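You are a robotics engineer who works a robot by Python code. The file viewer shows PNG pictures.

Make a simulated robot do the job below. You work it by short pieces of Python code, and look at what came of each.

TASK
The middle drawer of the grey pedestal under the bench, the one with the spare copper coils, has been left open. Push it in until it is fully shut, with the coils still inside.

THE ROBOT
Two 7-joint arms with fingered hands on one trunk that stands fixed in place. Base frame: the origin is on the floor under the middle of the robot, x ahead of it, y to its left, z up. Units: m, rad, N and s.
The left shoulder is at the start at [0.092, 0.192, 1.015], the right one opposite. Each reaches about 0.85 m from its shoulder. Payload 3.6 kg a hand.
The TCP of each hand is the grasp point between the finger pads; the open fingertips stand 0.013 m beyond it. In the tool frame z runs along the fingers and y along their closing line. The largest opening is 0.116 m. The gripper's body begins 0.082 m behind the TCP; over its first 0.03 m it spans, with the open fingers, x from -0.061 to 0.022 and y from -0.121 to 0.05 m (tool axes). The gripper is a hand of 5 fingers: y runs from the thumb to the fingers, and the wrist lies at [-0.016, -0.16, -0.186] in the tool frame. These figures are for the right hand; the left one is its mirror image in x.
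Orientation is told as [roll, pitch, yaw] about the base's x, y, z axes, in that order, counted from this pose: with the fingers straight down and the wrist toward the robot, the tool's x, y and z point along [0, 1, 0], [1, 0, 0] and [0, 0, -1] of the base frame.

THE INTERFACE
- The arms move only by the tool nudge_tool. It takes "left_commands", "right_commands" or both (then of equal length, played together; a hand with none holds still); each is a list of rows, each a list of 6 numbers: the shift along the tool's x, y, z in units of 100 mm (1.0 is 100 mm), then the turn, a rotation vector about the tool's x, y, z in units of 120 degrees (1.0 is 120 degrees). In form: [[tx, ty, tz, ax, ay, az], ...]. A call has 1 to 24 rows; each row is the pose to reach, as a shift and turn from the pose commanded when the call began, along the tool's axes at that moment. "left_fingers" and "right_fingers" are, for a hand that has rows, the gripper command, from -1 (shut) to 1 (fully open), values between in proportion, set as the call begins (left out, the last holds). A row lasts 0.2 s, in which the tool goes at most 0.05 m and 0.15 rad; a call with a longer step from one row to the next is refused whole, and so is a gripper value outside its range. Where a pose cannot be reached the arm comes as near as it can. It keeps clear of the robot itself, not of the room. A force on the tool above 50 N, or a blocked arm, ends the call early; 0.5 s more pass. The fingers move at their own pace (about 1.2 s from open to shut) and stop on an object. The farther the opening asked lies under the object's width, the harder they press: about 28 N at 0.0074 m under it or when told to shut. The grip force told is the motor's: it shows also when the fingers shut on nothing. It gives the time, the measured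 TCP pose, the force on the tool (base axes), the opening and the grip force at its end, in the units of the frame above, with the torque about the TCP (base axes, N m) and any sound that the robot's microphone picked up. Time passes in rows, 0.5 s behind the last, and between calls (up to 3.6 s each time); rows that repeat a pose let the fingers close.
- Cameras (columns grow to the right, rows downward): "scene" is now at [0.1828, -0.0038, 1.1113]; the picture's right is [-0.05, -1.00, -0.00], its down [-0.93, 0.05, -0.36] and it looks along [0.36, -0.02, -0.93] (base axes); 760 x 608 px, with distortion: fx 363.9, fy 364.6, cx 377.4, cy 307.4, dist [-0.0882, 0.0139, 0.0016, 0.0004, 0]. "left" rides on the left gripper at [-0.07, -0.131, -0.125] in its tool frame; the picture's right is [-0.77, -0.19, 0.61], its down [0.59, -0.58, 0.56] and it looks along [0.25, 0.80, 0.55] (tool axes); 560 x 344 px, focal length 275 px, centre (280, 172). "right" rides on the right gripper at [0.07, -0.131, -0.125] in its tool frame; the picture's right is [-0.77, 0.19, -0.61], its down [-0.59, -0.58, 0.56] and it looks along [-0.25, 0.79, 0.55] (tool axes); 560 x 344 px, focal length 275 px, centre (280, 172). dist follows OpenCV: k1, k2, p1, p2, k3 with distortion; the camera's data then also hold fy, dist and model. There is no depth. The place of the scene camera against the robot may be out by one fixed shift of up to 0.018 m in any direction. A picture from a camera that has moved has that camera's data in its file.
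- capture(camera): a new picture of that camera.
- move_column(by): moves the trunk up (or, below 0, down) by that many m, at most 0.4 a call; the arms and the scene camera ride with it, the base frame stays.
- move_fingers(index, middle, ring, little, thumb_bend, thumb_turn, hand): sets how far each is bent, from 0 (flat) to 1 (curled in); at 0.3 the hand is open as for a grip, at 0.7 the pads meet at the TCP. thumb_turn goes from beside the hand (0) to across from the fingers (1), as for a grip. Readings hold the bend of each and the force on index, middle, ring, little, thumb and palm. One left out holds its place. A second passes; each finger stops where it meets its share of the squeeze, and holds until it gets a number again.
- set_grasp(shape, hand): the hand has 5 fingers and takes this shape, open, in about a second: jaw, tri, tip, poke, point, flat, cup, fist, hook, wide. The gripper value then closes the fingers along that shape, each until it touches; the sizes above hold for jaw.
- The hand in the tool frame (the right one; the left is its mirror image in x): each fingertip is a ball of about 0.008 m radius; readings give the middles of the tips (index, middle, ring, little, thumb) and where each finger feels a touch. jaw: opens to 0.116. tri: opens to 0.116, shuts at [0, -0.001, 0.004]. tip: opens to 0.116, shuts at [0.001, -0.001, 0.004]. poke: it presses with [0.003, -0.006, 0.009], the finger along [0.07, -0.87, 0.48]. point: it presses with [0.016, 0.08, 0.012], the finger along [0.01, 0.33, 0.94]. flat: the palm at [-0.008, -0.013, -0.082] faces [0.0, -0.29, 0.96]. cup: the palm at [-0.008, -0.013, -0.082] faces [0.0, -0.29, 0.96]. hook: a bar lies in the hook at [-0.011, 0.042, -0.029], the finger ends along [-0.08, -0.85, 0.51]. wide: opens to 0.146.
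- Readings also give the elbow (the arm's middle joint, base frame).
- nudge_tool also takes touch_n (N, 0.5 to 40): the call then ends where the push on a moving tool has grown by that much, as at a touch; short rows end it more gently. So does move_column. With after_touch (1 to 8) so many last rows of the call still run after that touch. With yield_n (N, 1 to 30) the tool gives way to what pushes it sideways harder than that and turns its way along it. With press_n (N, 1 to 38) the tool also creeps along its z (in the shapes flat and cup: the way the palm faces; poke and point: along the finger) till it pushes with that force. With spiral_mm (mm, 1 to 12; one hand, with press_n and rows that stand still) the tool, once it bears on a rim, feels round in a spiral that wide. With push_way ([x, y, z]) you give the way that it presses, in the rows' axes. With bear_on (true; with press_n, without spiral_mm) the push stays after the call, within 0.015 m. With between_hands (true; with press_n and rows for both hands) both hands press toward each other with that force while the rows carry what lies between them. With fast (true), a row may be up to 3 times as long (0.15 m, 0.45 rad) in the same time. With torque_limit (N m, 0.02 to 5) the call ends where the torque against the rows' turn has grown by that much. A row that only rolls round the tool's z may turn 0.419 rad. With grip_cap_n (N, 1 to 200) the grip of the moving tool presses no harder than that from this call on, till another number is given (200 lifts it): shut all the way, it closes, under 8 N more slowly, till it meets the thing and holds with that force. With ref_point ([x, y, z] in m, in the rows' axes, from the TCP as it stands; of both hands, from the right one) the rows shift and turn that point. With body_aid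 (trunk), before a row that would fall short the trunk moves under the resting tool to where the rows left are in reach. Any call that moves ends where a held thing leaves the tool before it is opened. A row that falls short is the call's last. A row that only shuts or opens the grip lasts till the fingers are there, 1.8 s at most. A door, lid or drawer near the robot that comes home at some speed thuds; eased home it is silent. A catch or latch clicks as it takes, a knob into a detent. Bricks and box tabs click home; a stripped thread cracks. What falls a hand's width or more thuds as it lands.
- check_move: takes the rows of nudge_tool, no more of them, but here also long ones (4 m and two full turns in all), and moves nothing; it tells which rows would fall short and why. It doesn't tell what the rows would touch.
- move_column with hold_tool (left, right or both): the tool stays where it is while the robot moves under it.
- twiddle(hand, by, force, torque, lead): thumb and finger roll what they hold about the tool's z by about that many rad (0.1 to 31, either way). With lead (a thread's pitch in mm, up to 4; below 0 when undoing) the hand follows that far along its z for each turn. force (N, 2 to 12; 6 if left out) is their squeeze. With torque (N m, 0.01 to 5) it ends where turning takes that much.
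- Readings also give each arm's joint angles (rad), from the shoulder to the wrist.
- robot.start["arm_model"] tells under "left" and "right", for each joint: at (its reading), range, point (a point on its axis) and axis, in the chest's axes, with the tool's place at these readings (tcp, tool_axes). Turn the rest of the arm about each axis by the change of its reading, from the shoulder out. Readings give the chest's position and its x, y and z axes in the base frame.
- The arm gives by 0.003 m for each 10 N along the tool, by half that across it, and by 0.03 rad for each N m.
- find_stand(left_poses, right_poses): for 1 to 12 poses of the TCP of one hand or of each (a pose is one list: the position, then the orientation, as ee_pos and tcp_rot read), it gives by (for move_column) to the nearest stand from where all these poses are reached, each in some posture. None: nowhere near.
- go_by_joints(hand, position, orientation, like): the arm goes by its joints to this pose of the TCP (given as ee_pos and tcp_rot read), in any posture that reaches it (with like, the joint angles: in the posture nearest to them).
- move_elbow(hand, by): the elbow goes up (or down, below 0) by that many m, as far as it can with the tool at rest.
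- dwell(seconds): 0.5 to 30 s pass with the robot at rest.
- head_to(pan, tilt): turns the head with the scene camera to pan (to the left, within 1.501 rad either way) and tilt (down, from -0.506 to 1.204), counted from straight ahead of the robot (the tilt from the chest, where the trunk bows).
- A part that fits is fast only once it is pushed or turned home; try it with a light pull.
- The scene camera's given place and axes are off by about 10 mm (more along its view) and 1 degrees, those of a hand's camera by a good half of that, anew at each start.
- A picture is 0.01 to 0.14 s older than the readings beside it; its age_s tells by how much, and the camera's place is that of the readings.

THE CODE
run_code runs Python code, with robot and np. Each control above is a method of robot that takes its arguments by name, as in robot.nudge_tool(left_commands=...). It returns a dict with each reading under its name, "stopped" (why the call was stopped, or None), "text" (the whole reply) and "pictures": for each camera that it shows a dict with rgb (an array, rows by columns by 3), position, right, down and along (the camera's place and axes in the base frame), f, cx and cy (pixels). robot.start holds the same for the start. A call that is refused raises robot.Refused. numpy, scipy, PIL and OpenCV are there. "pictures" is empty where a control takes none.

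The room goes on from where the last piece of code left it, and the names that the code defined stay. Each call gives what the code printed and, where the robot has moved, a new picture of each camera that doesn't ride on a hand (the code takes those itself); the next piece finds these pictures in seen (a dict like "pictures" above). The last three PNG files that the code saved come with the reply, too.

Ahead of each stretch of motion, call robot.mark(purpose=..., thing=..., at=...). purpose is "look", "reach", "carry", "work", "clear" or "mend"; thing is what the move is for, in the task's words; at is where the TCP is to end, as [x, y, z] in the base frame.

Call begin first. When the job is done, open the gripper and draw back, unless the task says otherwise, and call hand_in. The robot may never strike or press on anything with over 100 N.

Request:
begin()

```text
The code runs in /workdir/runs/start0.
t: 0.0
left_ee_pos: [0.3574, 0.0757, 0.5868]
left_tcp_rot: [0.001, -0.001, 0.002]
left_force: [1.0, -0.9, -0.5]
left_ft_torque: [-0.01, 0.0, -0.03]
left_opening: 0.1162
left_finger_force: 0.0
left_shape: jaw
left_bend: [0.3, 0.3, 0.3, 0.3, 0.3, 0.98]
left_finger forces: [0.0, 0.1, 0.1, 0.0, 0.0, 0.0]
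left_fingertips: [[-0.0087, 0.0655, 0.0054], [0.0108, 0.0655, 0.005], [0.0282, 0.0662, 0.0005], [0.0444, 0.0667, -0.0196], [0.0002, -0.0665, 0.0038]]
left_joint angles: [-0.278, 0.222, -0.627, 2.36, -0.572, -1.075, 0.613]
left_elbow: [-0.046, 0.2423, 0.7393]
right_ee_pos: [0.4063, -0.3663, 0.6257]
right_tcp_rot: [-0.001, 0.0, 0.002]
right_force: [-0.4, 0.6, -0.2]
right_ft_torque: [-0.02, -0.01, 0.03]
right_opening: 0.1161
right_finger_force: 0.1
right_shape: jaw
right_bend: [0.3, 0.3, 0.3, 0.3, 0.3, 0.98]
right_finger forces: [0.0, 0.1, 0.0, 0.1, 0.0, 0.0]
right_fingertips: [[0.0089, 0.0664, 0.006], [-0.0098, 0.0663, 0.005], [-0.0272, 0.0657, -0.0003], [-0.0449, 0.0658, -0.0205], [0.0, -0.067, 0.0036]]
right_joint angles: [-0.38, 0.724, 0.281, 2.224, 0.642, -0.773, 0.201]
right_elbow: [-0.043, -0.4044, 0.825]
trunk travel left (down, up): [-0.211, 0.552]
chest position: [0.0777, -0.0002, 1.0183]
chest axes: [[0.9657, 0.0004, -0.2597], [-0.0004, 1.0, 0.0002], [0.2597, -0.0001, 0.9657]]
head pan, tilt: [-0.054, 1.201]
at 0 s; pictures: scene
```

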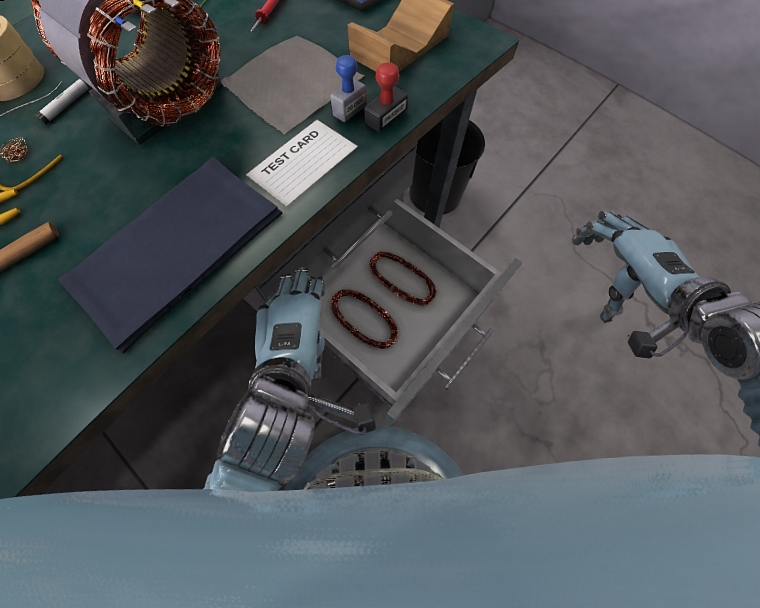

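```python
from PIL import Image
import json
print(robot.start.keys())
for k,v in robot.start.items():
    if k not in ('pictures','text'): print(k, v)
P={}
for c in ['scene','left','right']:
    r=robot.capture(camera=c)
    p=r['pictures'][c]; P[c]=p
    print(c,{k:v for k,v in p.items() if k!='rgb'})
    im=Image.fromarray(p['rgb']); s=2
    im.resize((im.width*s,im.height*s),Image.LANCZOS).save(f'{c}0.png')
```

```text
dict_keys(['stopped', 'text', 't', 'left_ee_pos', 'left_tcp_rot', 'left_force', 'left_ft_torque', 'left_opening', 'left_finger_force', 'left_shape', 'left_bend', 'left_finger forces', 'left_fingertips', 'left_joint angles', 'left_elbow', 'right_ee_pos', 'right_tcp_rot', 'right_force', 'right_ft_torque', 'right_opening', 'right_finger_force', 'right_shape', 'right_bend', 'right_finger forces', 'right_fingertips', 'right_joint angles', 'right_elbow', 'trunk travel left (down, up)', 'chest position', 'chest axes', 'head pan, tilt', 'pictures', 'arm_model'])
stopped None
t 0.0
left_ee_pos [0.3574, 0.0757, 0.5868]
left_tcp_rot [0.001, -0.001, 0.002]
left_force [1.0, -0.9, -0.5]
left_ft_torque [-0.01, 0.0, -0.03]
left_opening 0.1162
left_finger_force 0.0
left_shape jaw
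left_bend [0.3, 0.3, 0.3, 0.3, 0.3, 0.98]
left_finger forces [0.0, 0.1, 0.1, 0.0, 0.0, 0.0]
left_fingertips [[-0.0087, 0.0655, 0.0054], [0.0108, 0.0655, 0.005], [0.0282, 0.0662, 0.0005], [0.0444, 0.0667, -0.0196], [0.0002, -0.0665, 0.0038]]
left_joint angles [-0.278, 0.222, -0.627, 2.36, -0.572, -1.075, 0.613]
left_elbow [-0.046, 0.2423, 0.7393]
right_ee_pos [0.4063, -0.3663, 0.6257]
right_tcp_rot [-0.001, 0.0, 0.002]
right_force [-0.4, 0.6, -0.2]
right_ft_torque [-0.02, -0.01, 0.03]
right_opening 0.1161
right_finger_force 0.1
right_shape jaw
right_bend [0.3, 0.3, 0.3, 0.3, 0.3, 0.98]
right_finger forces [0.0, 0.1, 0.0, 0.1, 0.0, 0.0]
right_fingertips [[0.0089, 0.0664, 0.006], [-0.0098, 0.0663, 0.005], [-0.0272, 0.0657, -0.0003], [-0.0449, 0.0658, -0.0205], [0.0, -0.067, 0.0036]]
right_joint angles [-0.38, 0.724, 0.281, 2.224, 0.642, -0.773, 0.201]
right_elbow [-0.043, -0.4044, 0.825]
trunk travel left (down, up) [-0.211, 0.552]
chest position [0.0777, -0.0002, 1.0183]
chest axes [[0.9657, 0.0004, -0.2597], [-0.0004, 1.0, 0.0002], [0.2597, -0.0001, 0.9657]]
head pan, tilt [-0.054, 1.201]
arm_model {'left': {'at': [-0.27716, 0.22131, -0.62745, 2.35951, -0.57299, -1.07442, 0.61244], 'range': [[-1.15192, 2.96706], [-0.40143, 2.56563], [-2.56563, 2.56563], [0.03491, 2.51327], [-2.86234, 2.86234], [-2.00713, 2.00713], [-3.00197, 3.00197]], 'point': [[0.0198, 0.1248, 0.0], [0.0143, 0.1926, 0.0007], [-0.0112, 0.2121, -0.0872], [-0.0477, 0.2427, -0.3023], [0.0323, 0.19, -0.2895], [0.1794, 0.0911, -0.2062], [0.2285, 0.0912, -0.2311]], 'axis': [[0.0, -0.9554, -0.2953], [0.9619, 0.0808, -0.2612], [0.2726, -0.2081, 0.9394], [-0.5473, -0.8365, -0.0265], [-0.7511, 0.5048, -0.4255], [-0.2597, -0.8184, -0.5126], [-0.8915, -0.0009, 0.4531]], 'slides': [False, False, False, False, False,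 False, False], 'tcp': [0.3825, 0.0752, -0.3445], 'tool_axes': [[-0.001, 1.0, 0.0001], [0.9657, 0.0009, 0.2598], [0.2598, 0.0004, -0.9657]]}, 'right': {'at': [-0.38135, 0.72414, 0.28047, 2.22407, 0.6428, -0.77353, 0.20124], 'range': [[-1.15192, 2.96706], [-0.40143, 2.56563], [-2.56563, 2.56563], [0.03491, 2.51327], [-2.86234, 2.86234], [-2.00713, 2.00713], [-3.00197, 3.00197]], 'point': [[0.0198, -0.1244, 0.0001], [0.0123, -0.192, 0.0015], [-0.0194, -0.2522, -0.0628], [-0.0662, -0.4019, -0.2175], [0.0299, -0.4094, -0.2101], [0.2155, -0.3819, -0.1542], [0.2645, -0.3819, -0.1791]], 'axis': [[-0.0001, -0.9553, 0.2957], [-0.9282, 0.1101, 0.3553], [-0.339, -0.6433, -0.6864], [-0.1099, -0.6976, 0.708], [0.948, 0.1404, 0.2855], [0.091, -0.9795, 0.1796], [0.8913, -0.0003, -0.4534]], 'slides': [False, False, False, False, False, False, False], 'tcp': [0.4185, -0.3658, -0.2926], 'tool_axes': [[-0.0004, 1.0, -0.0014], [0.9658, 0.0007, 0.2594], [0.2594, -0.0013, -0.9658]]}}
scene {'position': array([ 0.1828, -0.0038,  1.1113]), 'right': array([-5.290e-02, -9.986e-01, -2.000e-04]), 'down': array([-0.9308,  0.0494, -0.3622]), 'along': array([ 0.3617, -0.019 , -0.9321]), 'f': 363.9, 'cx': 377.4, 'cy': 307.4, 'fy': 364.6, 'dist': array([-0.0882,  0.0139,  0.0016,  0.0004,  0.    ]), 'model': 'radial', 'age_s': 0.041}
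left {'position': array([0.2273, 0.0051, 0.7114]), 'right': array([-0.1884, -0.7694, -0.6103]), 'down': array([-0.5778,  0.5893, -0.5646]), 'along': array([ 0.7942,  0.2463, -0.5556]), 'f': 275.4, 'cx': 280.0, 'cy': 172.0, 'age_s': 0.019}
right {'position': array([ 0.2748, -0.2953,  0.7535]), 'right': array([ 0.1876, -0.7681,  0.6122]), 'down': array([-0.5761, -0.5909, -0.5648]), 'along': array([ 0.7956, -0.2468, -0.5534]), 'f': 275.4, 'cx': 280.0, 'cy': 172.0, 'age_s': 0.043}
at 0 s; pictures: scene0.png, left0.png, right0.png
```

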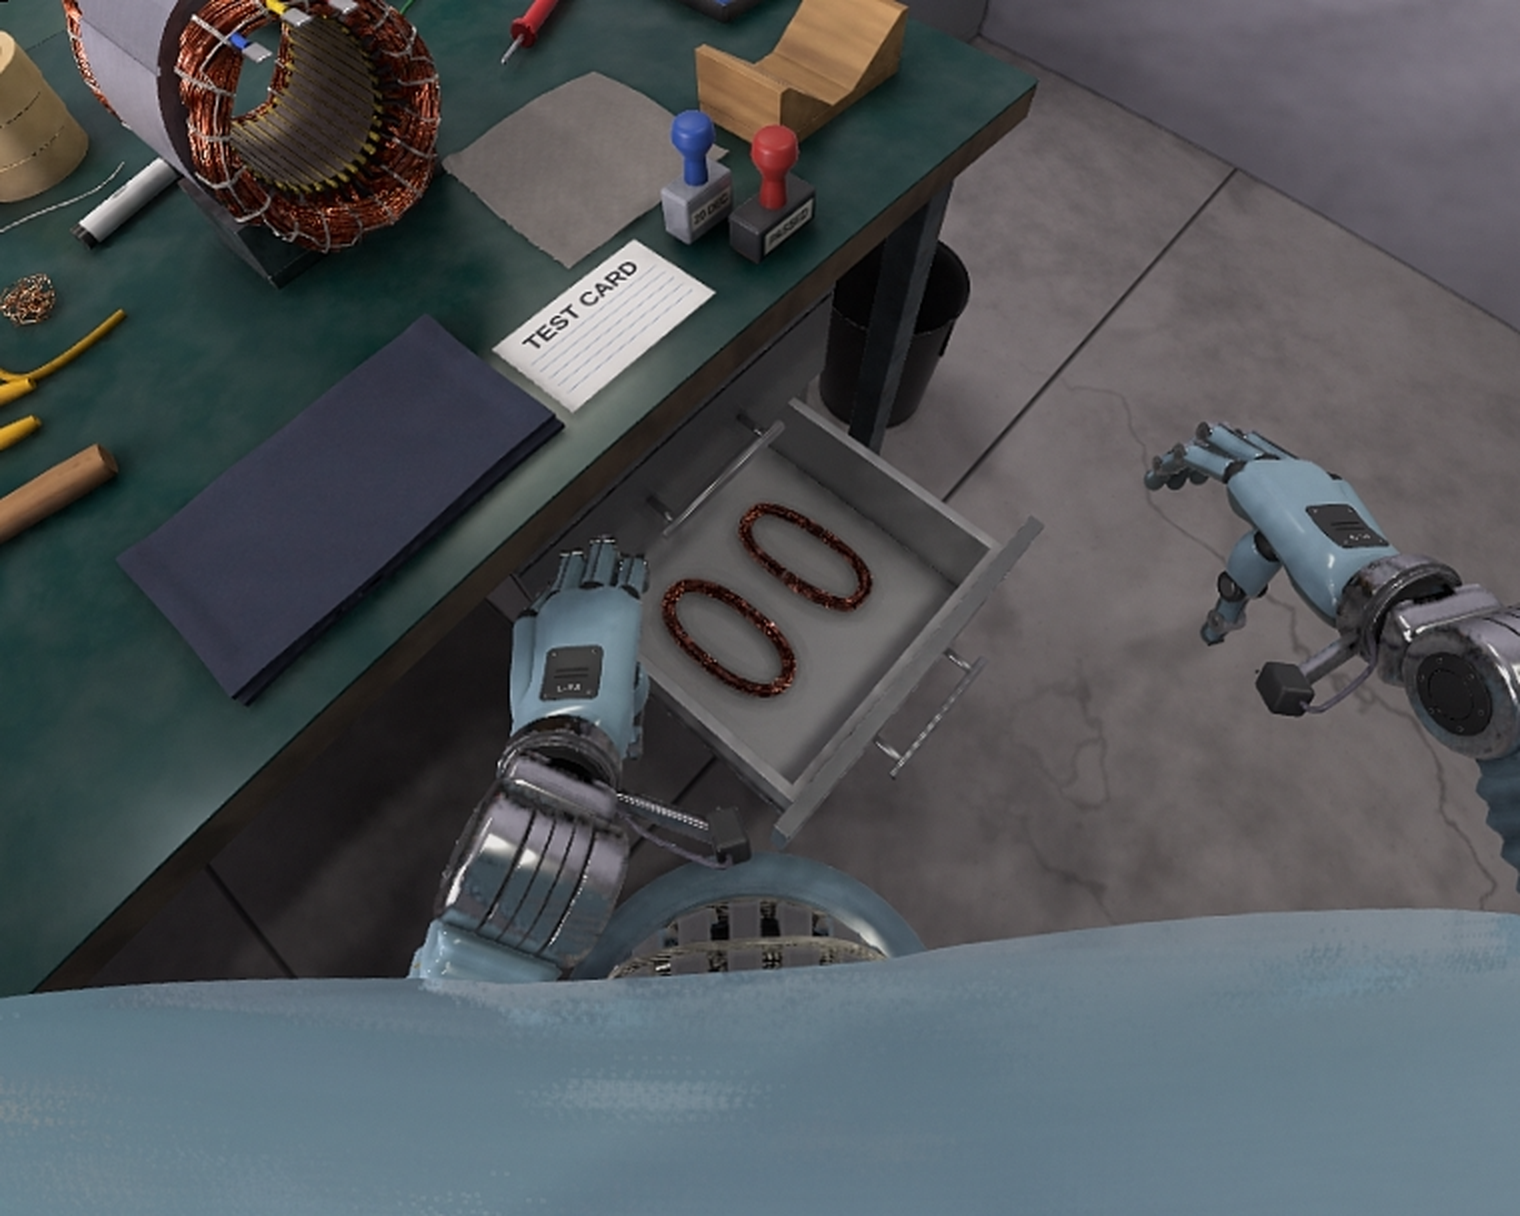

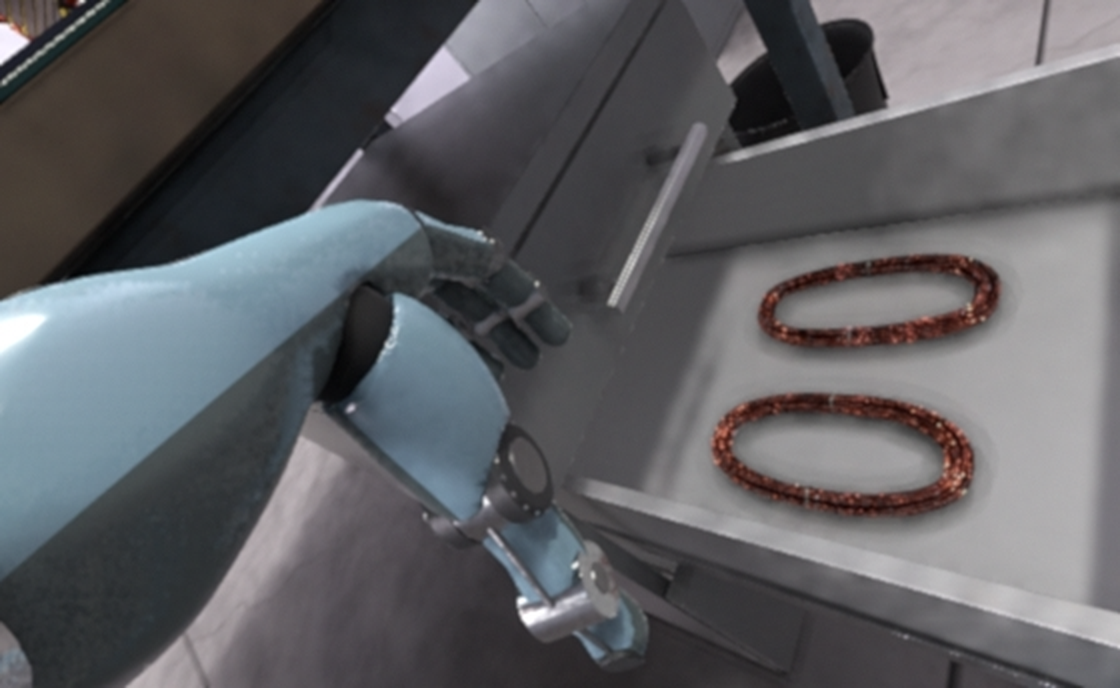

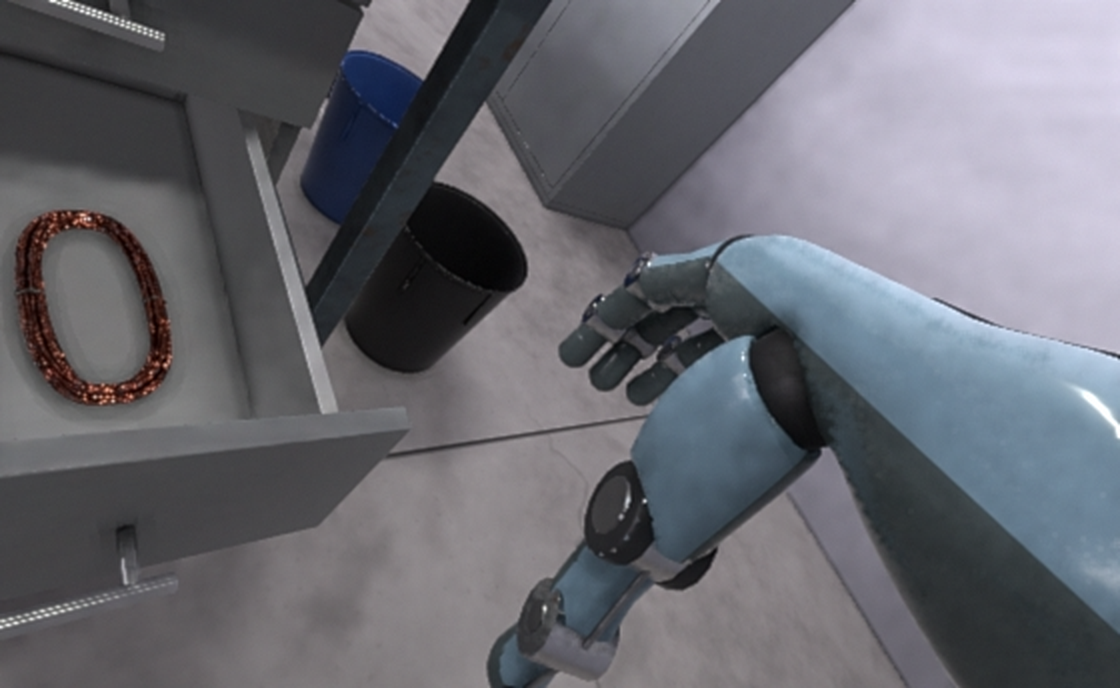

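```python
from PIL import ImageDraw, ImageEnhance
def crop(p,box,s,name,gamma=0.7,grid=20):
    a=(255*(p['rgb']/255.)**gamma).astype(np.uint8)
    im=Image.fromarray(a).crop(box)
    im=im.resize((im.width*s,im.height*s),Image.BICUBIC)
    d=ImageDraw.Draw(im)
    for x in range((box[0]//grid+1)*grid,box[2],grid):
        X=(x-box[0]+.5)*s; d.line([(X,0),(X,10)],fill='yellow'); d.text((X+2,10),str(x),fill='yellow')
        for y in range((box[1]//grid+1)*grid,box[3],grid):
            Y=(y-box[1]+.5)*s; d.ellipse([X-1,Y-1,X+1,Y+1],fill='cyan')
    for y in range((box[1]//grid+1)*grid,box[3],grid):
        Y=(y-box[1]+.5)*s; d.line([(0,Y),(10,Y)],fill='yellow'); d.text((12,Y-5),str(y),fill='yellow')
    im.save(name)
crop(P['scene'],(290,170,540,440),5,'a.png')
crop(P['right'],(0,0,260,344),4,'b.png')
crop(P['left'],(220,0,560,344),4,'c.png')
```

```text
at 0 s; pictures: a.png, b.png, c.png
```

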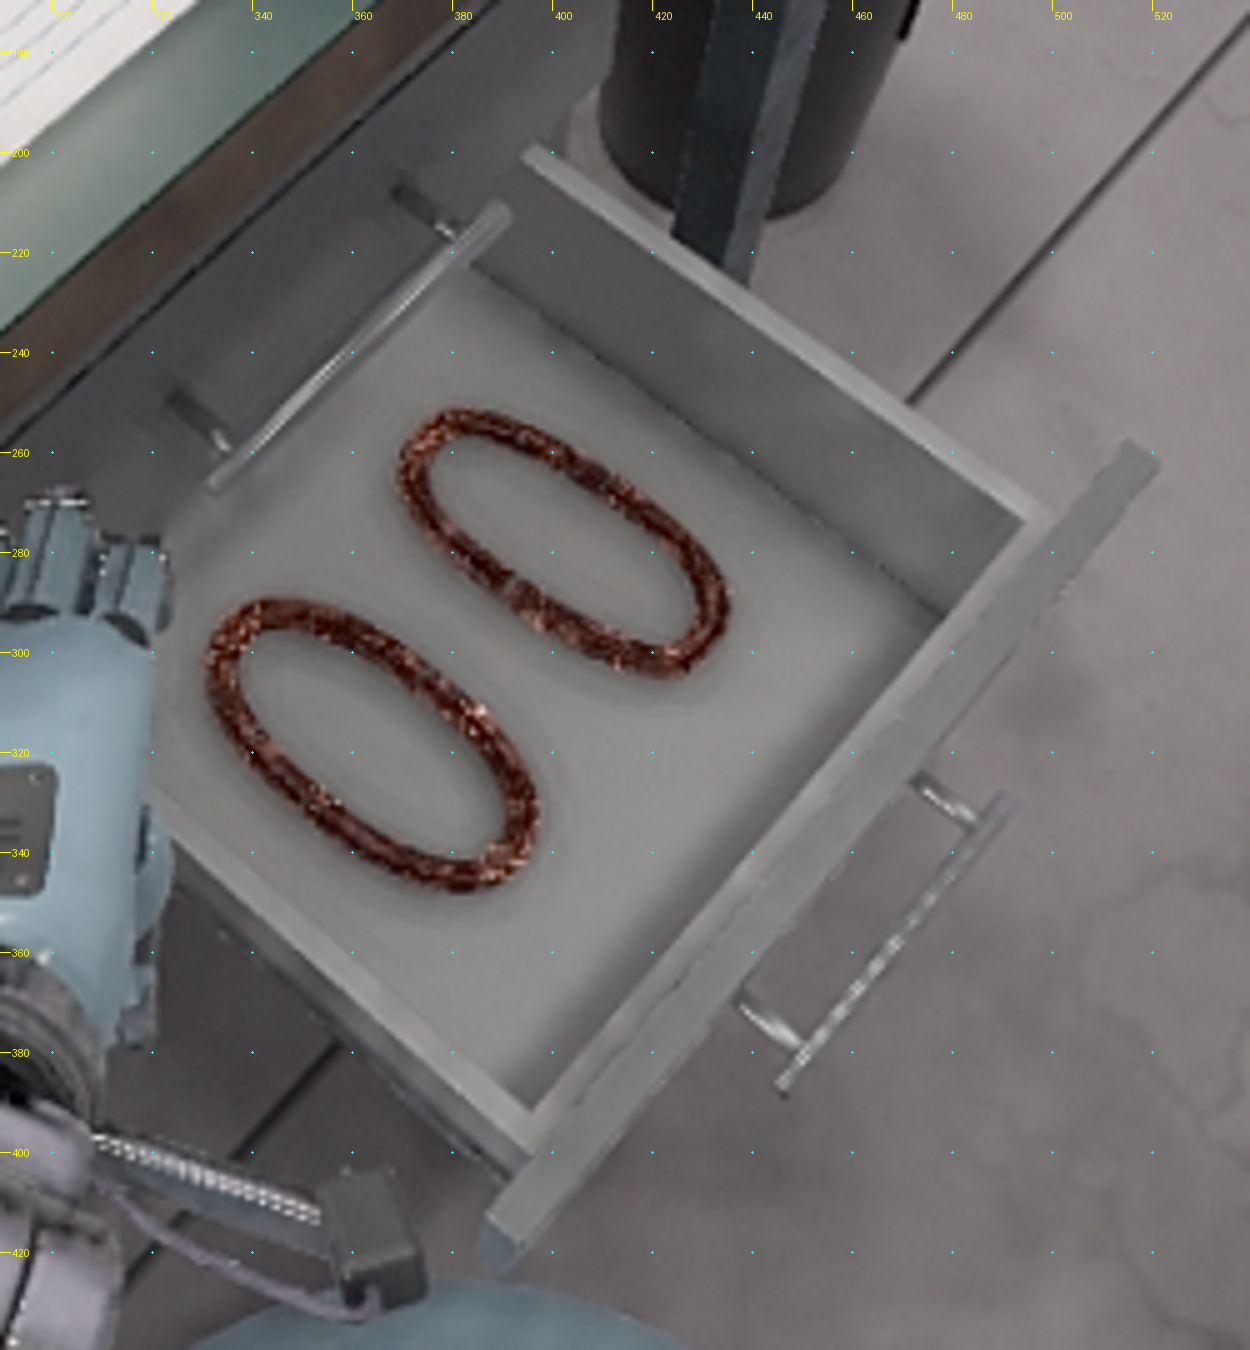

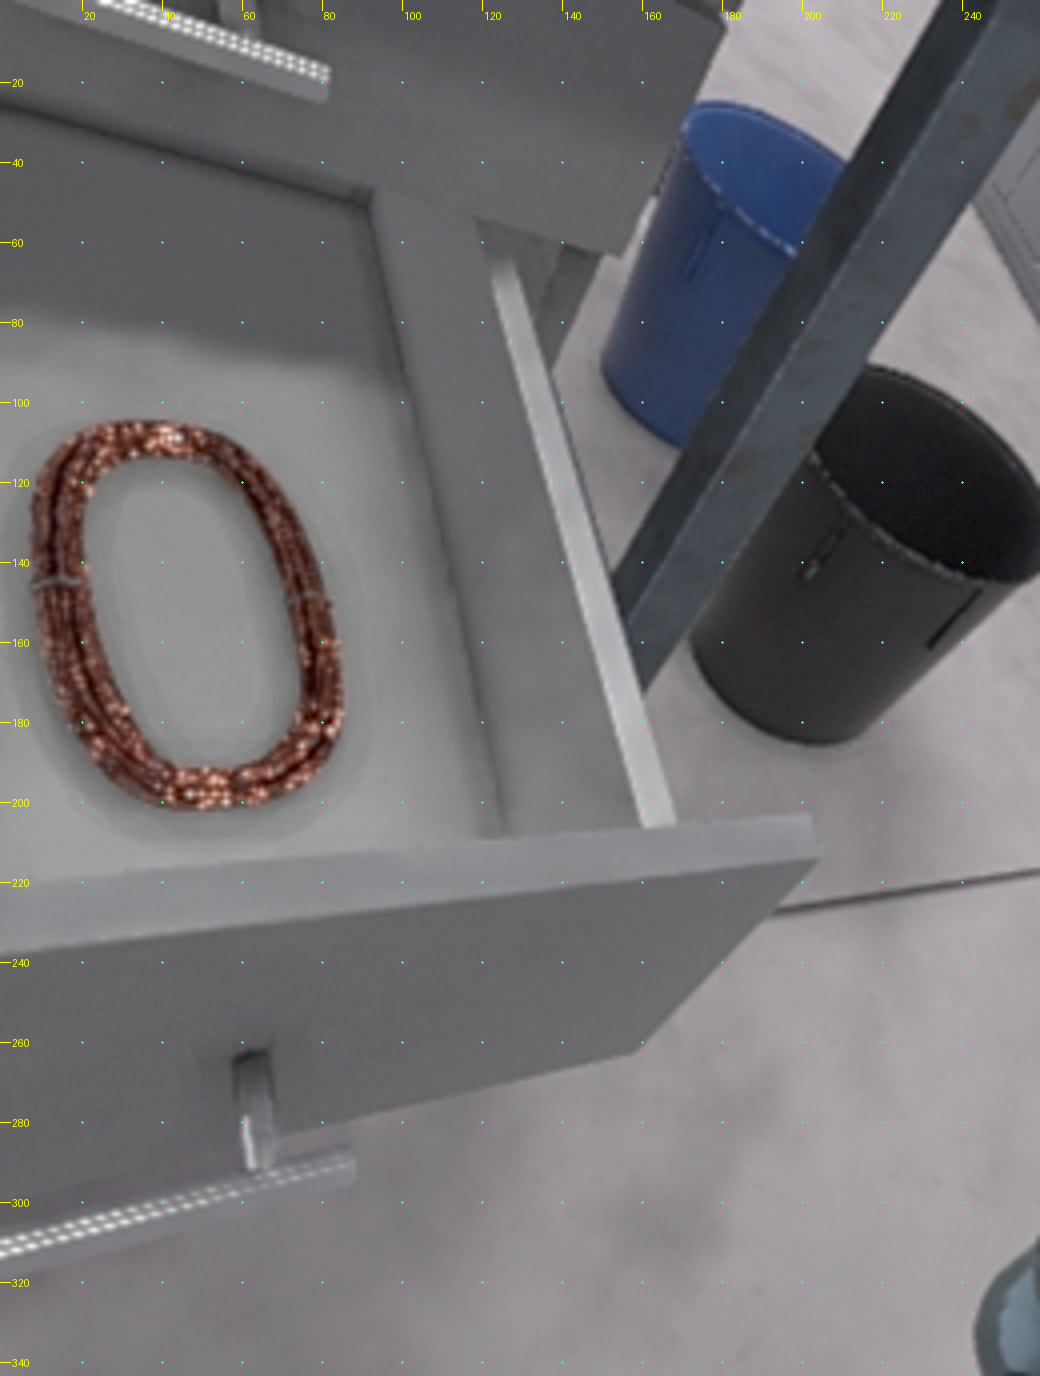

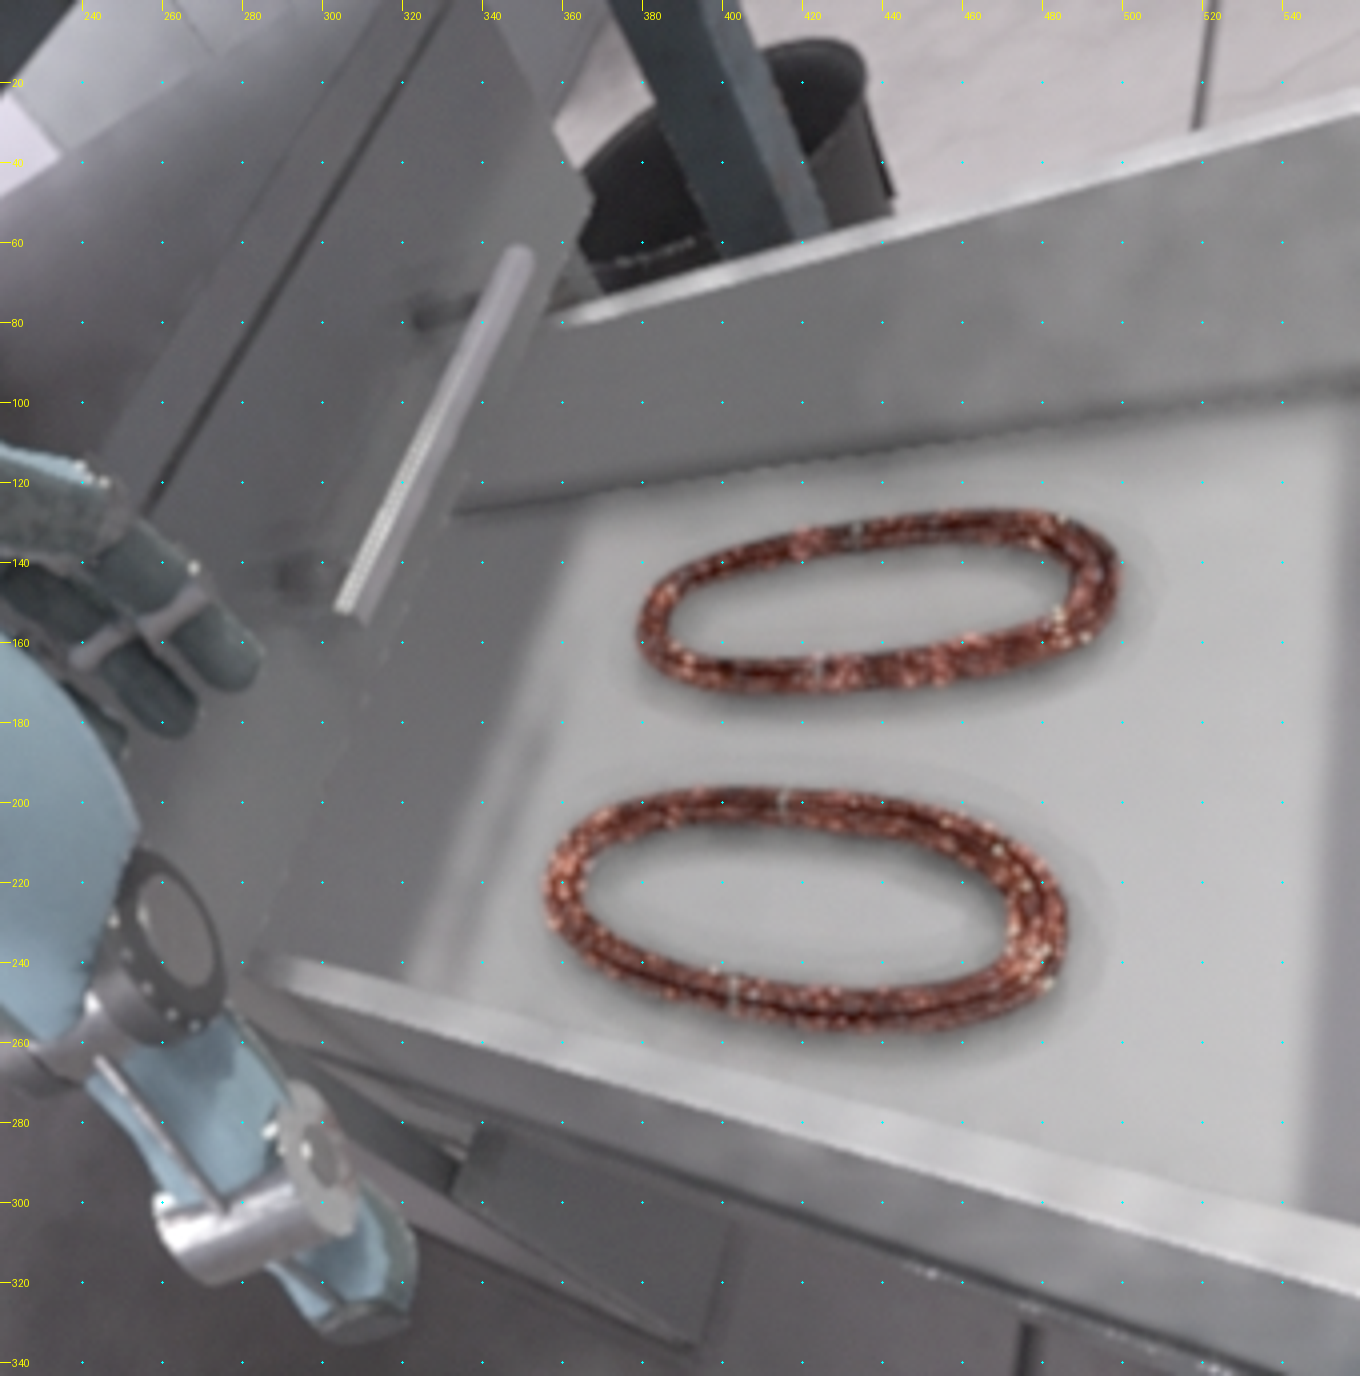

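```python
import cv2
def ray(p,u,v):
    K=np.array([[p['f'],0,p['cx']],[0,p.get('fy',p['f']),p['cy']],[0,0,1.]])
    d=np.array(p.get('dist',np.zeros(5)),float)
    x,y=cv2.undistortPoints(np.array([[[u,v]]],float),K,d)[0,0]
    r=x*np.array(p['right'])+y*np.array(p['down'])+np.array(p['along'])
    return np.array(p['position']),r/np.linalg.norm(r)
def proj(p,X):
    X=np.atleast_2d(X)-p['position']
    c=np.stack([X@p['right'],X@p['down'],X@p['along']],1)
    K=np.array([[p['f'],0,p['cx']],[0,p.get('fy',p['f']),p['cy']],[0,0,1.]])
    d=np.array(p.get('dist',np.zeros(5)),float)
    return cv2.projectPoints(c,np.zeros(3),np.zeros(3),K,d)[0][:,0]
def tri(obs):
    A=np.zeros((3,3));b=np.zeros(3);R=[]
    for p,u,v in obs:
        o,r=ray(p,u,v);M=np.eye(3)-np.outer(r,r);A+=M;b+=M@o;R.append((o,M))
    X=np.linalg.solve(A,b)
    return X,[round(float(np.linalg.norm(M@(X-o))),4) for o,M in R]
def onz(p,u,v,z):
    o,r=ray(p,u,v);return o+r*(z-o[2])/r[2]
S,L,R=P['scene'],P['left'],P['right']
pts={
'front top outer R':[(S,521.5,262.5),(R,205,213.5)],
'front top inner R':[(S,515.5,257),(R,202,203)],
'handle R end':[(S,491.5,329),(R,88,291)],
'handle R post@bar':[(S,485.5,334.5),(R,64,295)],
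'top handle R end':[(S,390,211),(R,81,20.5),(L,350,62)],
'top handle L end':[(S,332,267),(L,306.5,153)],
'top post R base':[(S,369,207.5),(L,323.5,79.5)],
'tie R1':[(S,408.5,265),(R,76,149),(L,433.5,133)],
'tie R2':[(S,392,287.5),(R,14,144.5),(L,424,166.5)],
'top front lower R':[(R,154.5,63),(L,367.5,50)],
}
for k,o in pts.items():
    X,e=tri(o);print(k,X.round(4),e)
```

```text
front top outer R [ 0.549  -0.3457  0.4105] [0.0056, 0.0056]
front top inner R [ 0.5618 -0.3335  0.4123] [0.005, 0.005]
handle R end [ 0.4263 -0.2832  0.3081] [0.0002, 0.0002]
handle R post@bar [ 0.4099 -0.2641  0.3159] [0.0019, 0.0019]
top handle R end [ 0.625  -0.0633  0.509 ] [0.0116, 0.0048, 0.0083]
top handle L end [0.4953 0.0555 0.5221] [0.0071, 0.0071]
top post R base [ 0.6202 -0.0176  0.5228] [0.0073, 0.0073]
tie R1 [ 0.6058 -0.117   0.3057] [0.0132, 0.0047, 0.0098]
tie R2 [ 0.5473 -0.0666  0.3126] [0.0098, 0.0038, 0.0072]
top front lower R [ 0.7382 -0.1288  0.4533] [0.0004, 0.0004]
at 0 s; pictures: none, as the robot has not moved
```

```python
from scipy.spatial.transform import Rotation as Rot
R0=np.array([[0,1,0],[1,0,0],[0,0,-1.]]).T
def Rm(rpy): return Rot.from_euler('xyz',rpy).as_matrix()@R0
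st=robot.start
tips={}
for h in ['left','right']:
    tips[h]=np.array(st[h+'_ee_pos'])+np.array(st[h+'_fingertips'])@Rm(st[h+'_tcp_rot']).T
    print(h,tips[h].round(4)); print('scene',proj(S,tips[h]).round(1)); print(h,proj(P[h],tips[h]).round(1))
crop(S,(550,190,690,370),7,'a.png',grid=10)
crop(R,(230,100,400,344),5,'b.png',grid=10)
crop(S,(200,150,420,340),6,'c.png',gamma=0.5,grid=10)
```

```text
left [[0.4229 0.0671 0.5815]
 [0.4229 0.0866 0.5819]
 [0.4235 0.104  0.5864]
 [0.424  0.1202 0.6065]
 [0.2909 0.0758 0.5829]]
scene [[325.1 289.8]
 [312.9 290.3]
 [301.5 289.3]
 [288.5 284.2]
 [319.3 372.3]]
left [[274.  168.5]
 [257.1 181.1]
 [239.4 189.1]
 [210.1 187.2]
 [303.8 325.1]]
right [[ 0.4727 -0.3573  0.6197]
 [ 0.4726 -0.376   0.6207]
 [ 0.4721 -0.3934  0.626 ]
 [ 0.4722 -0.411   0.6462]
 [ 0.3393 -0.3664  0.6221]]
scene [[586.2 240. ]
 [597.3 239.4]
 [609.1 237.7]
 [626.6 230.6]
 [616.1 316.9]]
right [[283.1 170. ]
 [299.5 181.6]
 [317.5 189.8]
 [347.8 189.2]
 [253.3 325.8]]
at 0 s; pictures: a.png, b.png, c.png
```

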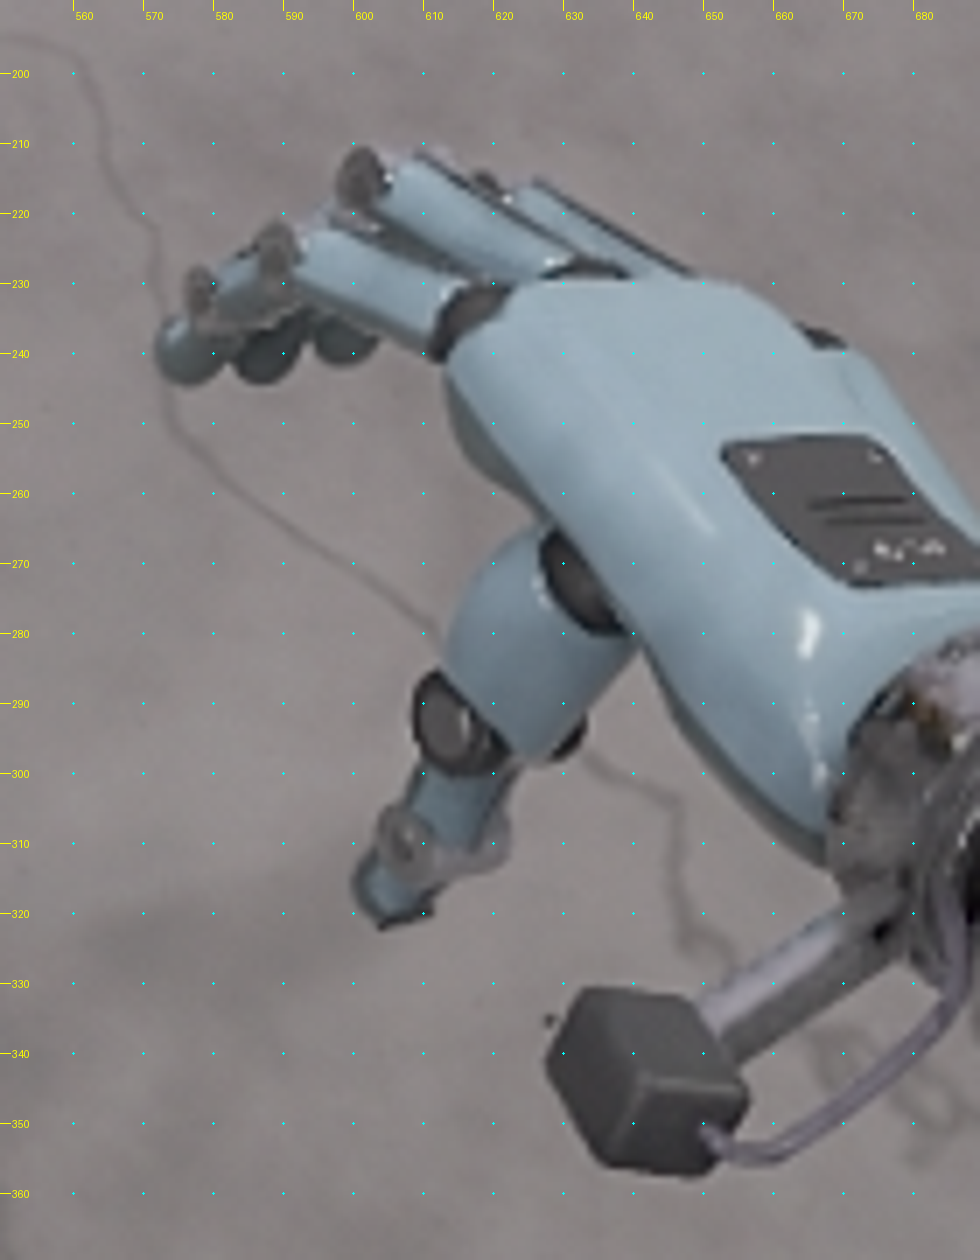

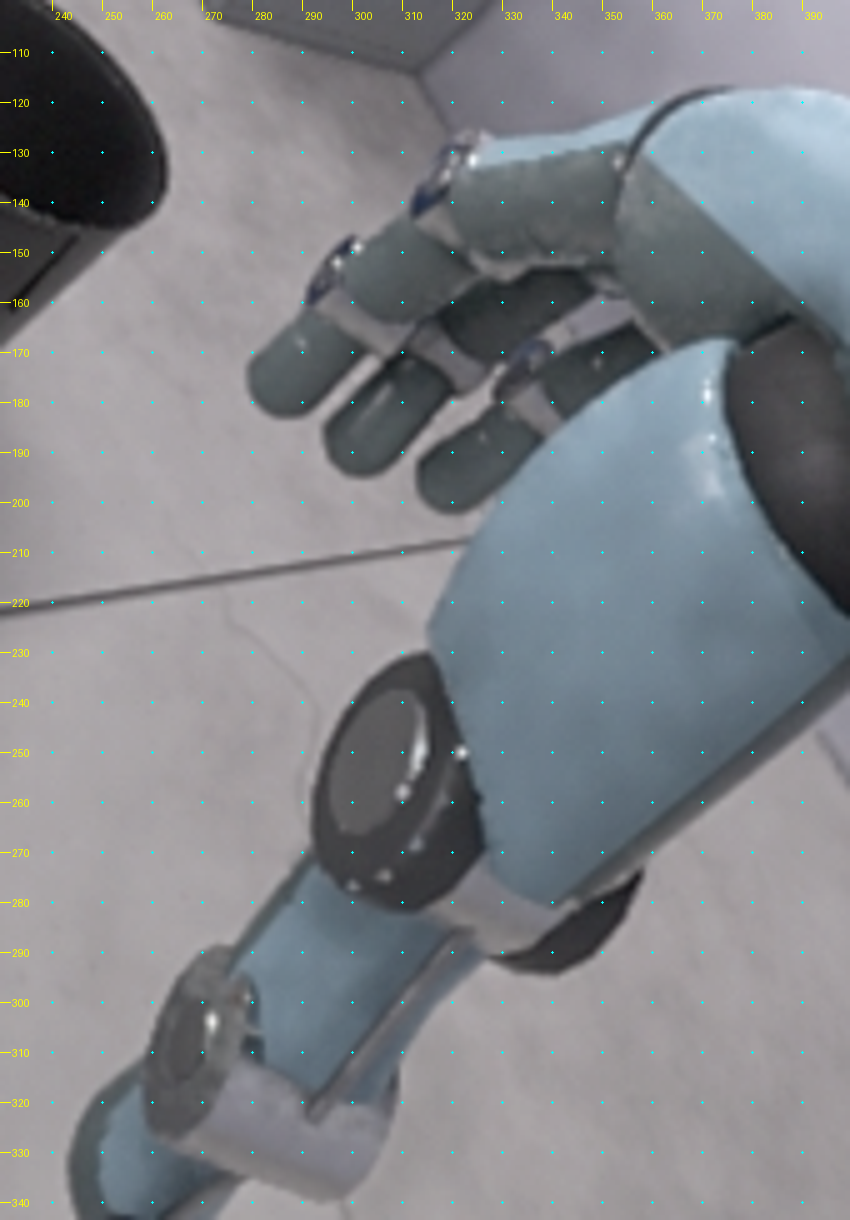

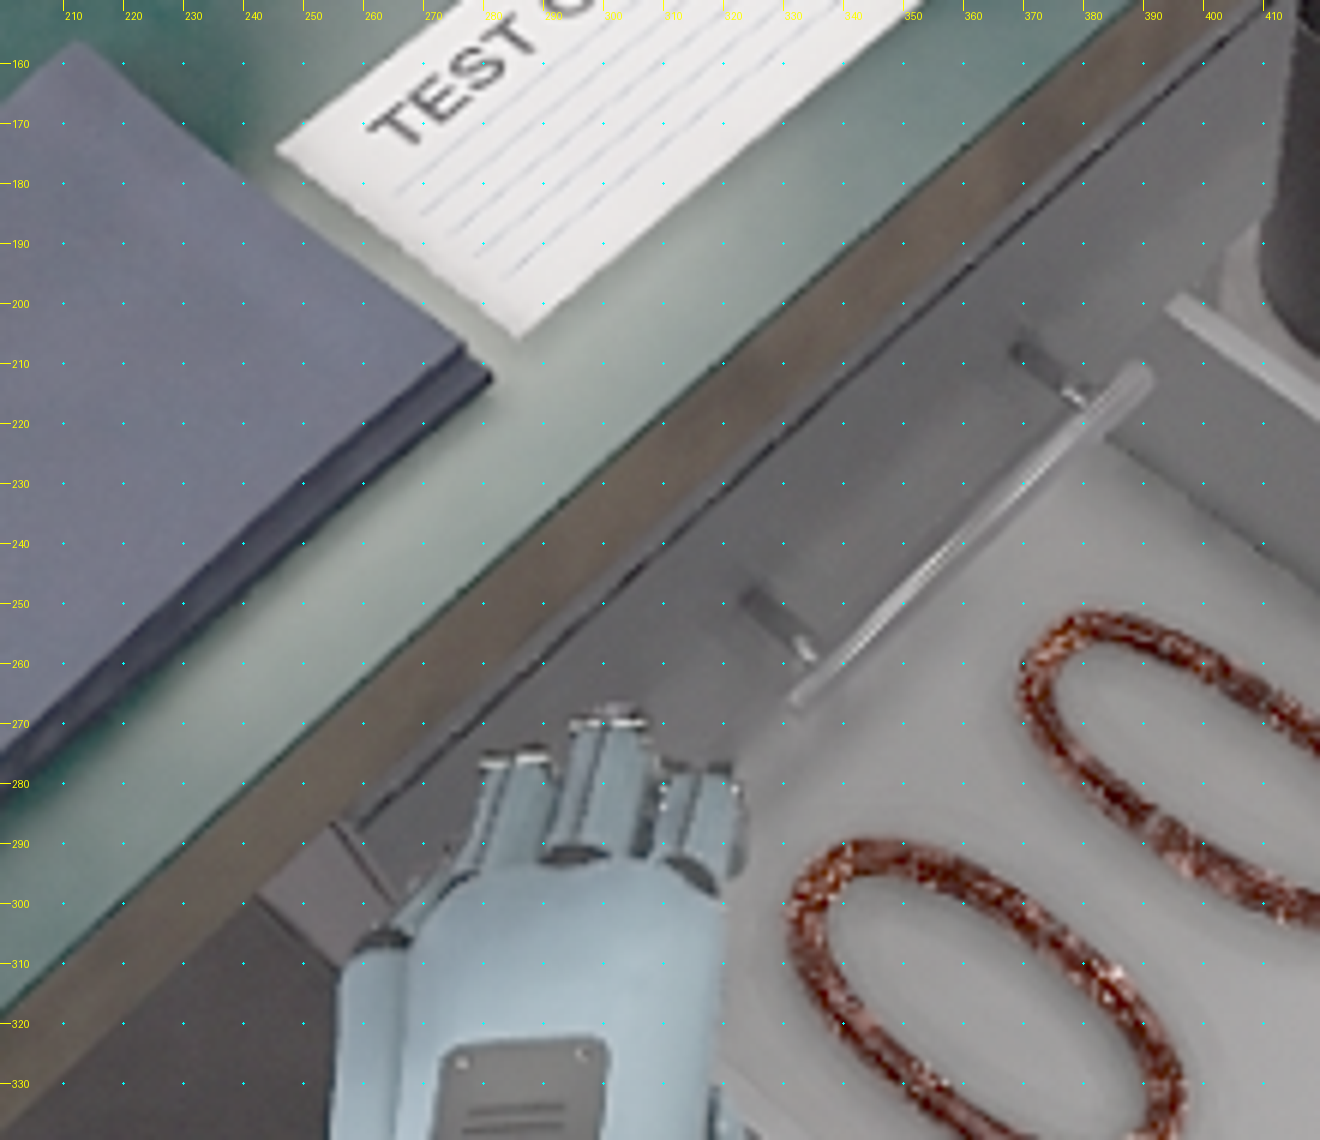

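```python
from scipy.optimize import least_squares
def adj(p,c):
    q=dict(p); Rr=Rot.from_rotvec(c[3:]).as_matrix()
    q['position']=p['position']+c[:3]
    for k in ['right','down','along']: q[k]=Rr@p[k]
    return q
names=['th','x0','y0','D','W','tk','zt','H','hl','hp','hs','zh','bi','bo','zw','zf','zb']
m0=np.array([0.87,0.59,0.03,0.27,0.2,0.018,0.41,0.19,0.09,0.07,0.04,0.32,0.16,0.17,0.38,0.29,0.25])
def W3(m,a,b,z):
    th=m['th'];return np.array([m['x0']+a*np.cos(th)+b*np.sin(th),m['y0']+a*np.sin(th)-b*np.cos(th),z])
def sa(X,Y): return (290+X/5-.5,170+Y/5-.5)
def rb(X,Y): return (X/4-.5,Y/4-.5)
def lc(X,Y): return (220+X/4-.5,Y/4-.5)
def res(x,verbose=False):
    m=dict(zip(names,x[:len(names)])); k=len(names)
    cS,cL,cR=x[k:k+6],x[k+6:k+12],x[k+12:k+18]; free=x[k+18:].reshape(-1,3)
    s,l,r=adj(S,cS),adj(L,cL),adj(R,cR)
    out=[]
    def pt(c,X,uv,sg=1.,nm=''):
        e=(proj(c,X)[0]-np.array(uv)); out.extend(e/sg)
        if verbose: print(nm,e.round(1))
    def ln(c,A,B,uvs,sg=1.,nm=''):
        n=np.cross(A-c['position'],B-c['position']);n/=np.linalg.norm(n)
        es=[ray(c,*uv)[1]@n*c['f'] for uv in uvs]; out.extend(np.array(es)/sg)
        if verbose: print(nm,np.round(es,1))
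    w=lambda a,b,z:W3(m,a,b,z)
    D,Wd,tk,zt,H,hl,hp,hs,zh,bi,bo,zw,zf,zb=[m[n] for n in names[3:]]
    pt(s,w(-D,Wd,zt),sa(1160,465),nm='s fr'); pt(s,w(-D+tk,Wd,zt),sa(1129,437),nm='s fri')
    pt(s,w(-D,-Wd,zt),sa(520,1247),nm='s fl'); pt(s,w(-D+tk,-Wd,zt),sa(485,1217),nm='s fli')
    pt(r,w(-D,Wd,zt),rb(822,857),nm='r fr'); pt(r,w(-D+tk,Wd,zt),rb(810,814),nm='r fri')
    pt(r,w(-D,Wd,zb),rb(636,1052),nm='r frb')
    ln(r,w(-D,Wd,zt),w(-D,-Wd,zt),[rb(0,954)],nm='r top'); ln(r,w(-D,Wd,zb),w(-D,-Wd,zb),[rb(280,1135)],nm='r bot')
    pt(s,w(-D-hs,hl,zh),sa(1010,797),nm='s hR'); pt(s,w(-D-hs,-hl,zh),sa(781,1090),nm='s hL')
    pt(s,w(-D-hs,hp,zh),sa(986,828),1.5,nm='s pR'); pt(s,w(-D-hs,-hp,zh),sa(810,1052),1.5,nm='s pL')
    pt(r,w(-D-hs,hl,zh),rb(353,1165),nm='r hR'); pt(r,w(-D,hp,zh),rb(252,1062),1.5,nm='r pRb')
    ln(r,w(-D-hs,hl,zh),w(-D-hs,-hl,zh),[rb(0,1252)],nm='r h')
    pt(s,w(-hs,hl,zh+H),sa(503,207),nm='s tR'); pt(s,w(-hs,-hl,zh+H),sa(213,487),nm='s tL')
    pt(s,w(0,hp,zh+H),sa(397,190),1.5,nm='s tpR'); pt(s,w(0,-hp,zh+H),sa(173,400),1.5,nm='s tpL')
    pt(l,w(-hs,hl,zh+H),lc(521,252),nm='l tR'); pt(l,w(-hs,-hl,zh+H),lc(348,614),nm='l tL')
    pt(l,w(0,hp,zh+H),lc(418,320),2,nm='l tpR'); pt(l,w(0,-hp,zh+H),lc(293,577),2,nm='l tpL')
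    pt(r,w(-hs,hl,zh+H),rb(328,84),nm='r tR')
    pt(r,w(0,Wd,zb+H),rb(620,256),nm='r tfr'); pt(l,w(0,Wd,zb+H),lc(592,203),2,nm='l tfr')
    ln(r,w(0,Wd,zb+H),w(0,-Wd,zb+H),[rb(475,216)],nm='r tbot')
    ln(s,w(0,bi,zw),w(-D,bi,zw),[sa(522,157),sa(1025,520)],nm='s wi'); ln(s,w(0,bo,zw),w(-D,bo,zw),[sa(535,145),sa(1053,512)],nm='s wo')
    ln(s,w(0,-bi,zw),w(-D,-bi,zw),[sa(155,790),sa(530,1110)],nm='s wli')
    ln(r,w(0,bi,zw),w(-D,bi,zw),[rb(492,280),rb(643,826)],nm='r wi'); ln(r,w(0,bo,zw),w(-D,bo,zw),[rb(517,275),rb(677,824)],nm='r wo')
    ln(l,w(0,bi,zw),w(-D,bi,zw),[lc(570,325),lc(1355,113)],nm='l wi')
    ln(l,w(0,-bi,zw),w(-D,-bi,zw),[lc(300,958),lc(1355,1226)],nm='l wli');ln(l,w(0,-bo,zw),w(-D,-bo,zw),[lc(290,990),lc(1355,1293)],nm='l wlo')
    ln(s,w(0,bi,zf),w(-D,bi,zf),[sa(475,265),sa(940,612)],nm='s fl'); ln(r,w(0,bi,zf),w(-D,bi,zf),[rb(370,205),rb(503,830)],nm='r fl'); ln(l,w(0,bi,zf),w(-D,bi,zf),[lc(455,514),lc(1340,382)],nm='l fl')
    for X,obs in zip(free,[[(s,(408.5,265)),(r,(76,149)),(l,(433.5,133))],[(s,(392,287.5)),(r,(14,144.5)),(l,(424,166.5))]]):
        for c,uv in obs: pt(c,X,uv,nm='tie')
    for i,uv in enumerate([(576.5,239.8),(587,239.5),(598.5,237)]): pt(s,tips['right'][i],uv,nm='s tip')
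    pt(s,tips['right'][4],(605.5,316.5),2,nm='s thumb')
    pt(s,tips['left'][0],(319,291),2,nm='s ltip')
    for i,uv in enumerate([(287,175),(302,187),(320.5,194)]): pt(r,tips['right'][i],uv,2,nm='r tip')
    for i,uv in enumerate([(277,164.5),(261,176.5)]): pt(l,tips['left'][i],uv,2,nm='l tip')
    out.extend(cS[:3]/0.012); out.extend(cS[3:]/0.015)
    for c in (cL,cR): out.extend(c[:3]/0.005); out.extend(c[3:]/0.009)
    return np.array(out)
x0=np.concatenate([m0,np.zeros(18),[0.6058,-0.117,0.3057,0.5473,-0.0666,0.3126]])
sol=least_squares(res,x0,loss='soft_l1',x_scale=0.01)
res(sol.x,True)
m=dict(zip(names,sol.x)); k=len(names)
sd=np.sqrt(np.diag(np.linalg.inv(sol.jac.T@sol.jac)))
for n,v,e in zip(names,sol.x,sd): print(n,round(v,4),round(e,4))
cS,cL,cR=sol.x[k:k+6],sol.x[k+6:k+12],sol.x[k+12:k+18]
print(cS.round(4),cL.round(4),cR.round(4))
print('handle open',W3(m,-m['D']-m['hs'],0,m['zh']),'shut',W3(m,-m['hs'],0,m['zh']))
```

```text
s fr [ 0.6 -0.4]
s fri [-0.1  0.4]
s fl [ 1.1 -0.5]
s fli [ 0.6 -1.1]
r fr [0.4 0.4]
r fri [-0.4  0.1]
r frb [ 4.5 -4.3]
r top [-0.]
r bot [-3.1]
s hR [-0.2  0.3]
s hL [-0.8  0.3]
s pR [-0.6  0.7]
s pL [-0.8  0.6]
r hR [-0.9  0.5]
r pRb [-0.5 -0.4]
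r h [0.8]
s tR [-0.4 -0. ]
s tL [-1.1  0.5]
s tpR [ 0.1 -0.6]
s tpL [ 0.  -0.7]
l tR [-0.  -0.2]
l tL [0.1 0.6]
l tpR [ 0.7 -1.3]
l tpL [-1.1 -0.4]
r tR [ 0.2 -1. ]
r tfr [-0.   1.7]
l tfr [ 1.  -0.7]
r tbot [0.8]
s wi [-0.5  0. ]
s wo [0.3 0.2]
s wli [ 0.7 -0.5]
r wi [-0.1  0.1]
r wo [-0.1 -0. ]
l wi [-0.3  0.2]
l wli [-0.5  0.2]
l wlo [-0.1  0.3]
s fl [-0.3  0.2]
r fl [-0.3  0.8]
l fl [ 0.2 -0.3]
tie [1.3 0.9]
tie [ 0.2 -0.1]
tie [-0.7  0.2]
tie [-0.9 -1. ]
tie [-0.2  0.1]
tie [ 0.6 -0.1]
s tip [-0.2  0.1]
s tip [ 0.2 -0.3]
s tip [0.3 0.4]
s thumb [ 0.6 -0.9]
s ltip [-0.   1.3]
r tip [-0.7 -0.2]
r tip [ 0.4 -0.8]
r tip [-0.3  0.4]
l tip [-0.2 -0.2]
l tip [-0.8  0.2]
th 0.7859 0.0055
x0 0.5887 0.0044
y0 0.0212 0.0018
D 0.3011 0.0025
W 0.2076 0.0021
tk 0.0174 0.0014
zt 0.4517 0.0045
H 0.1556 0.0045
hl 0.0845 0.001
hp 0.0645 0.0013
hs 0.0377 0.0012
zh 0.3589 0.0063
bi 0.1669 0.0017
bo 0.1787 0.0018
zw 0.4182 0.0048
zf 0.3048 0.0063
zb 0.298 0.0077
[-0.0012 -0.0088  0.0079  0.0015 -0.0009 -0.0126] [-0.0042  0.0017  0.0021 -0.0005  0.0021  0.0074] [-0.0007  0.0054  0.0018  0.     -0.0025  0.0005]
handle open [ 0.34930828 -0.21843998  0.35894981] shut [ 0.56207646 -0.00543929  0.35894981]
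at 0 s; pictures: none, as the robot has not moved
```

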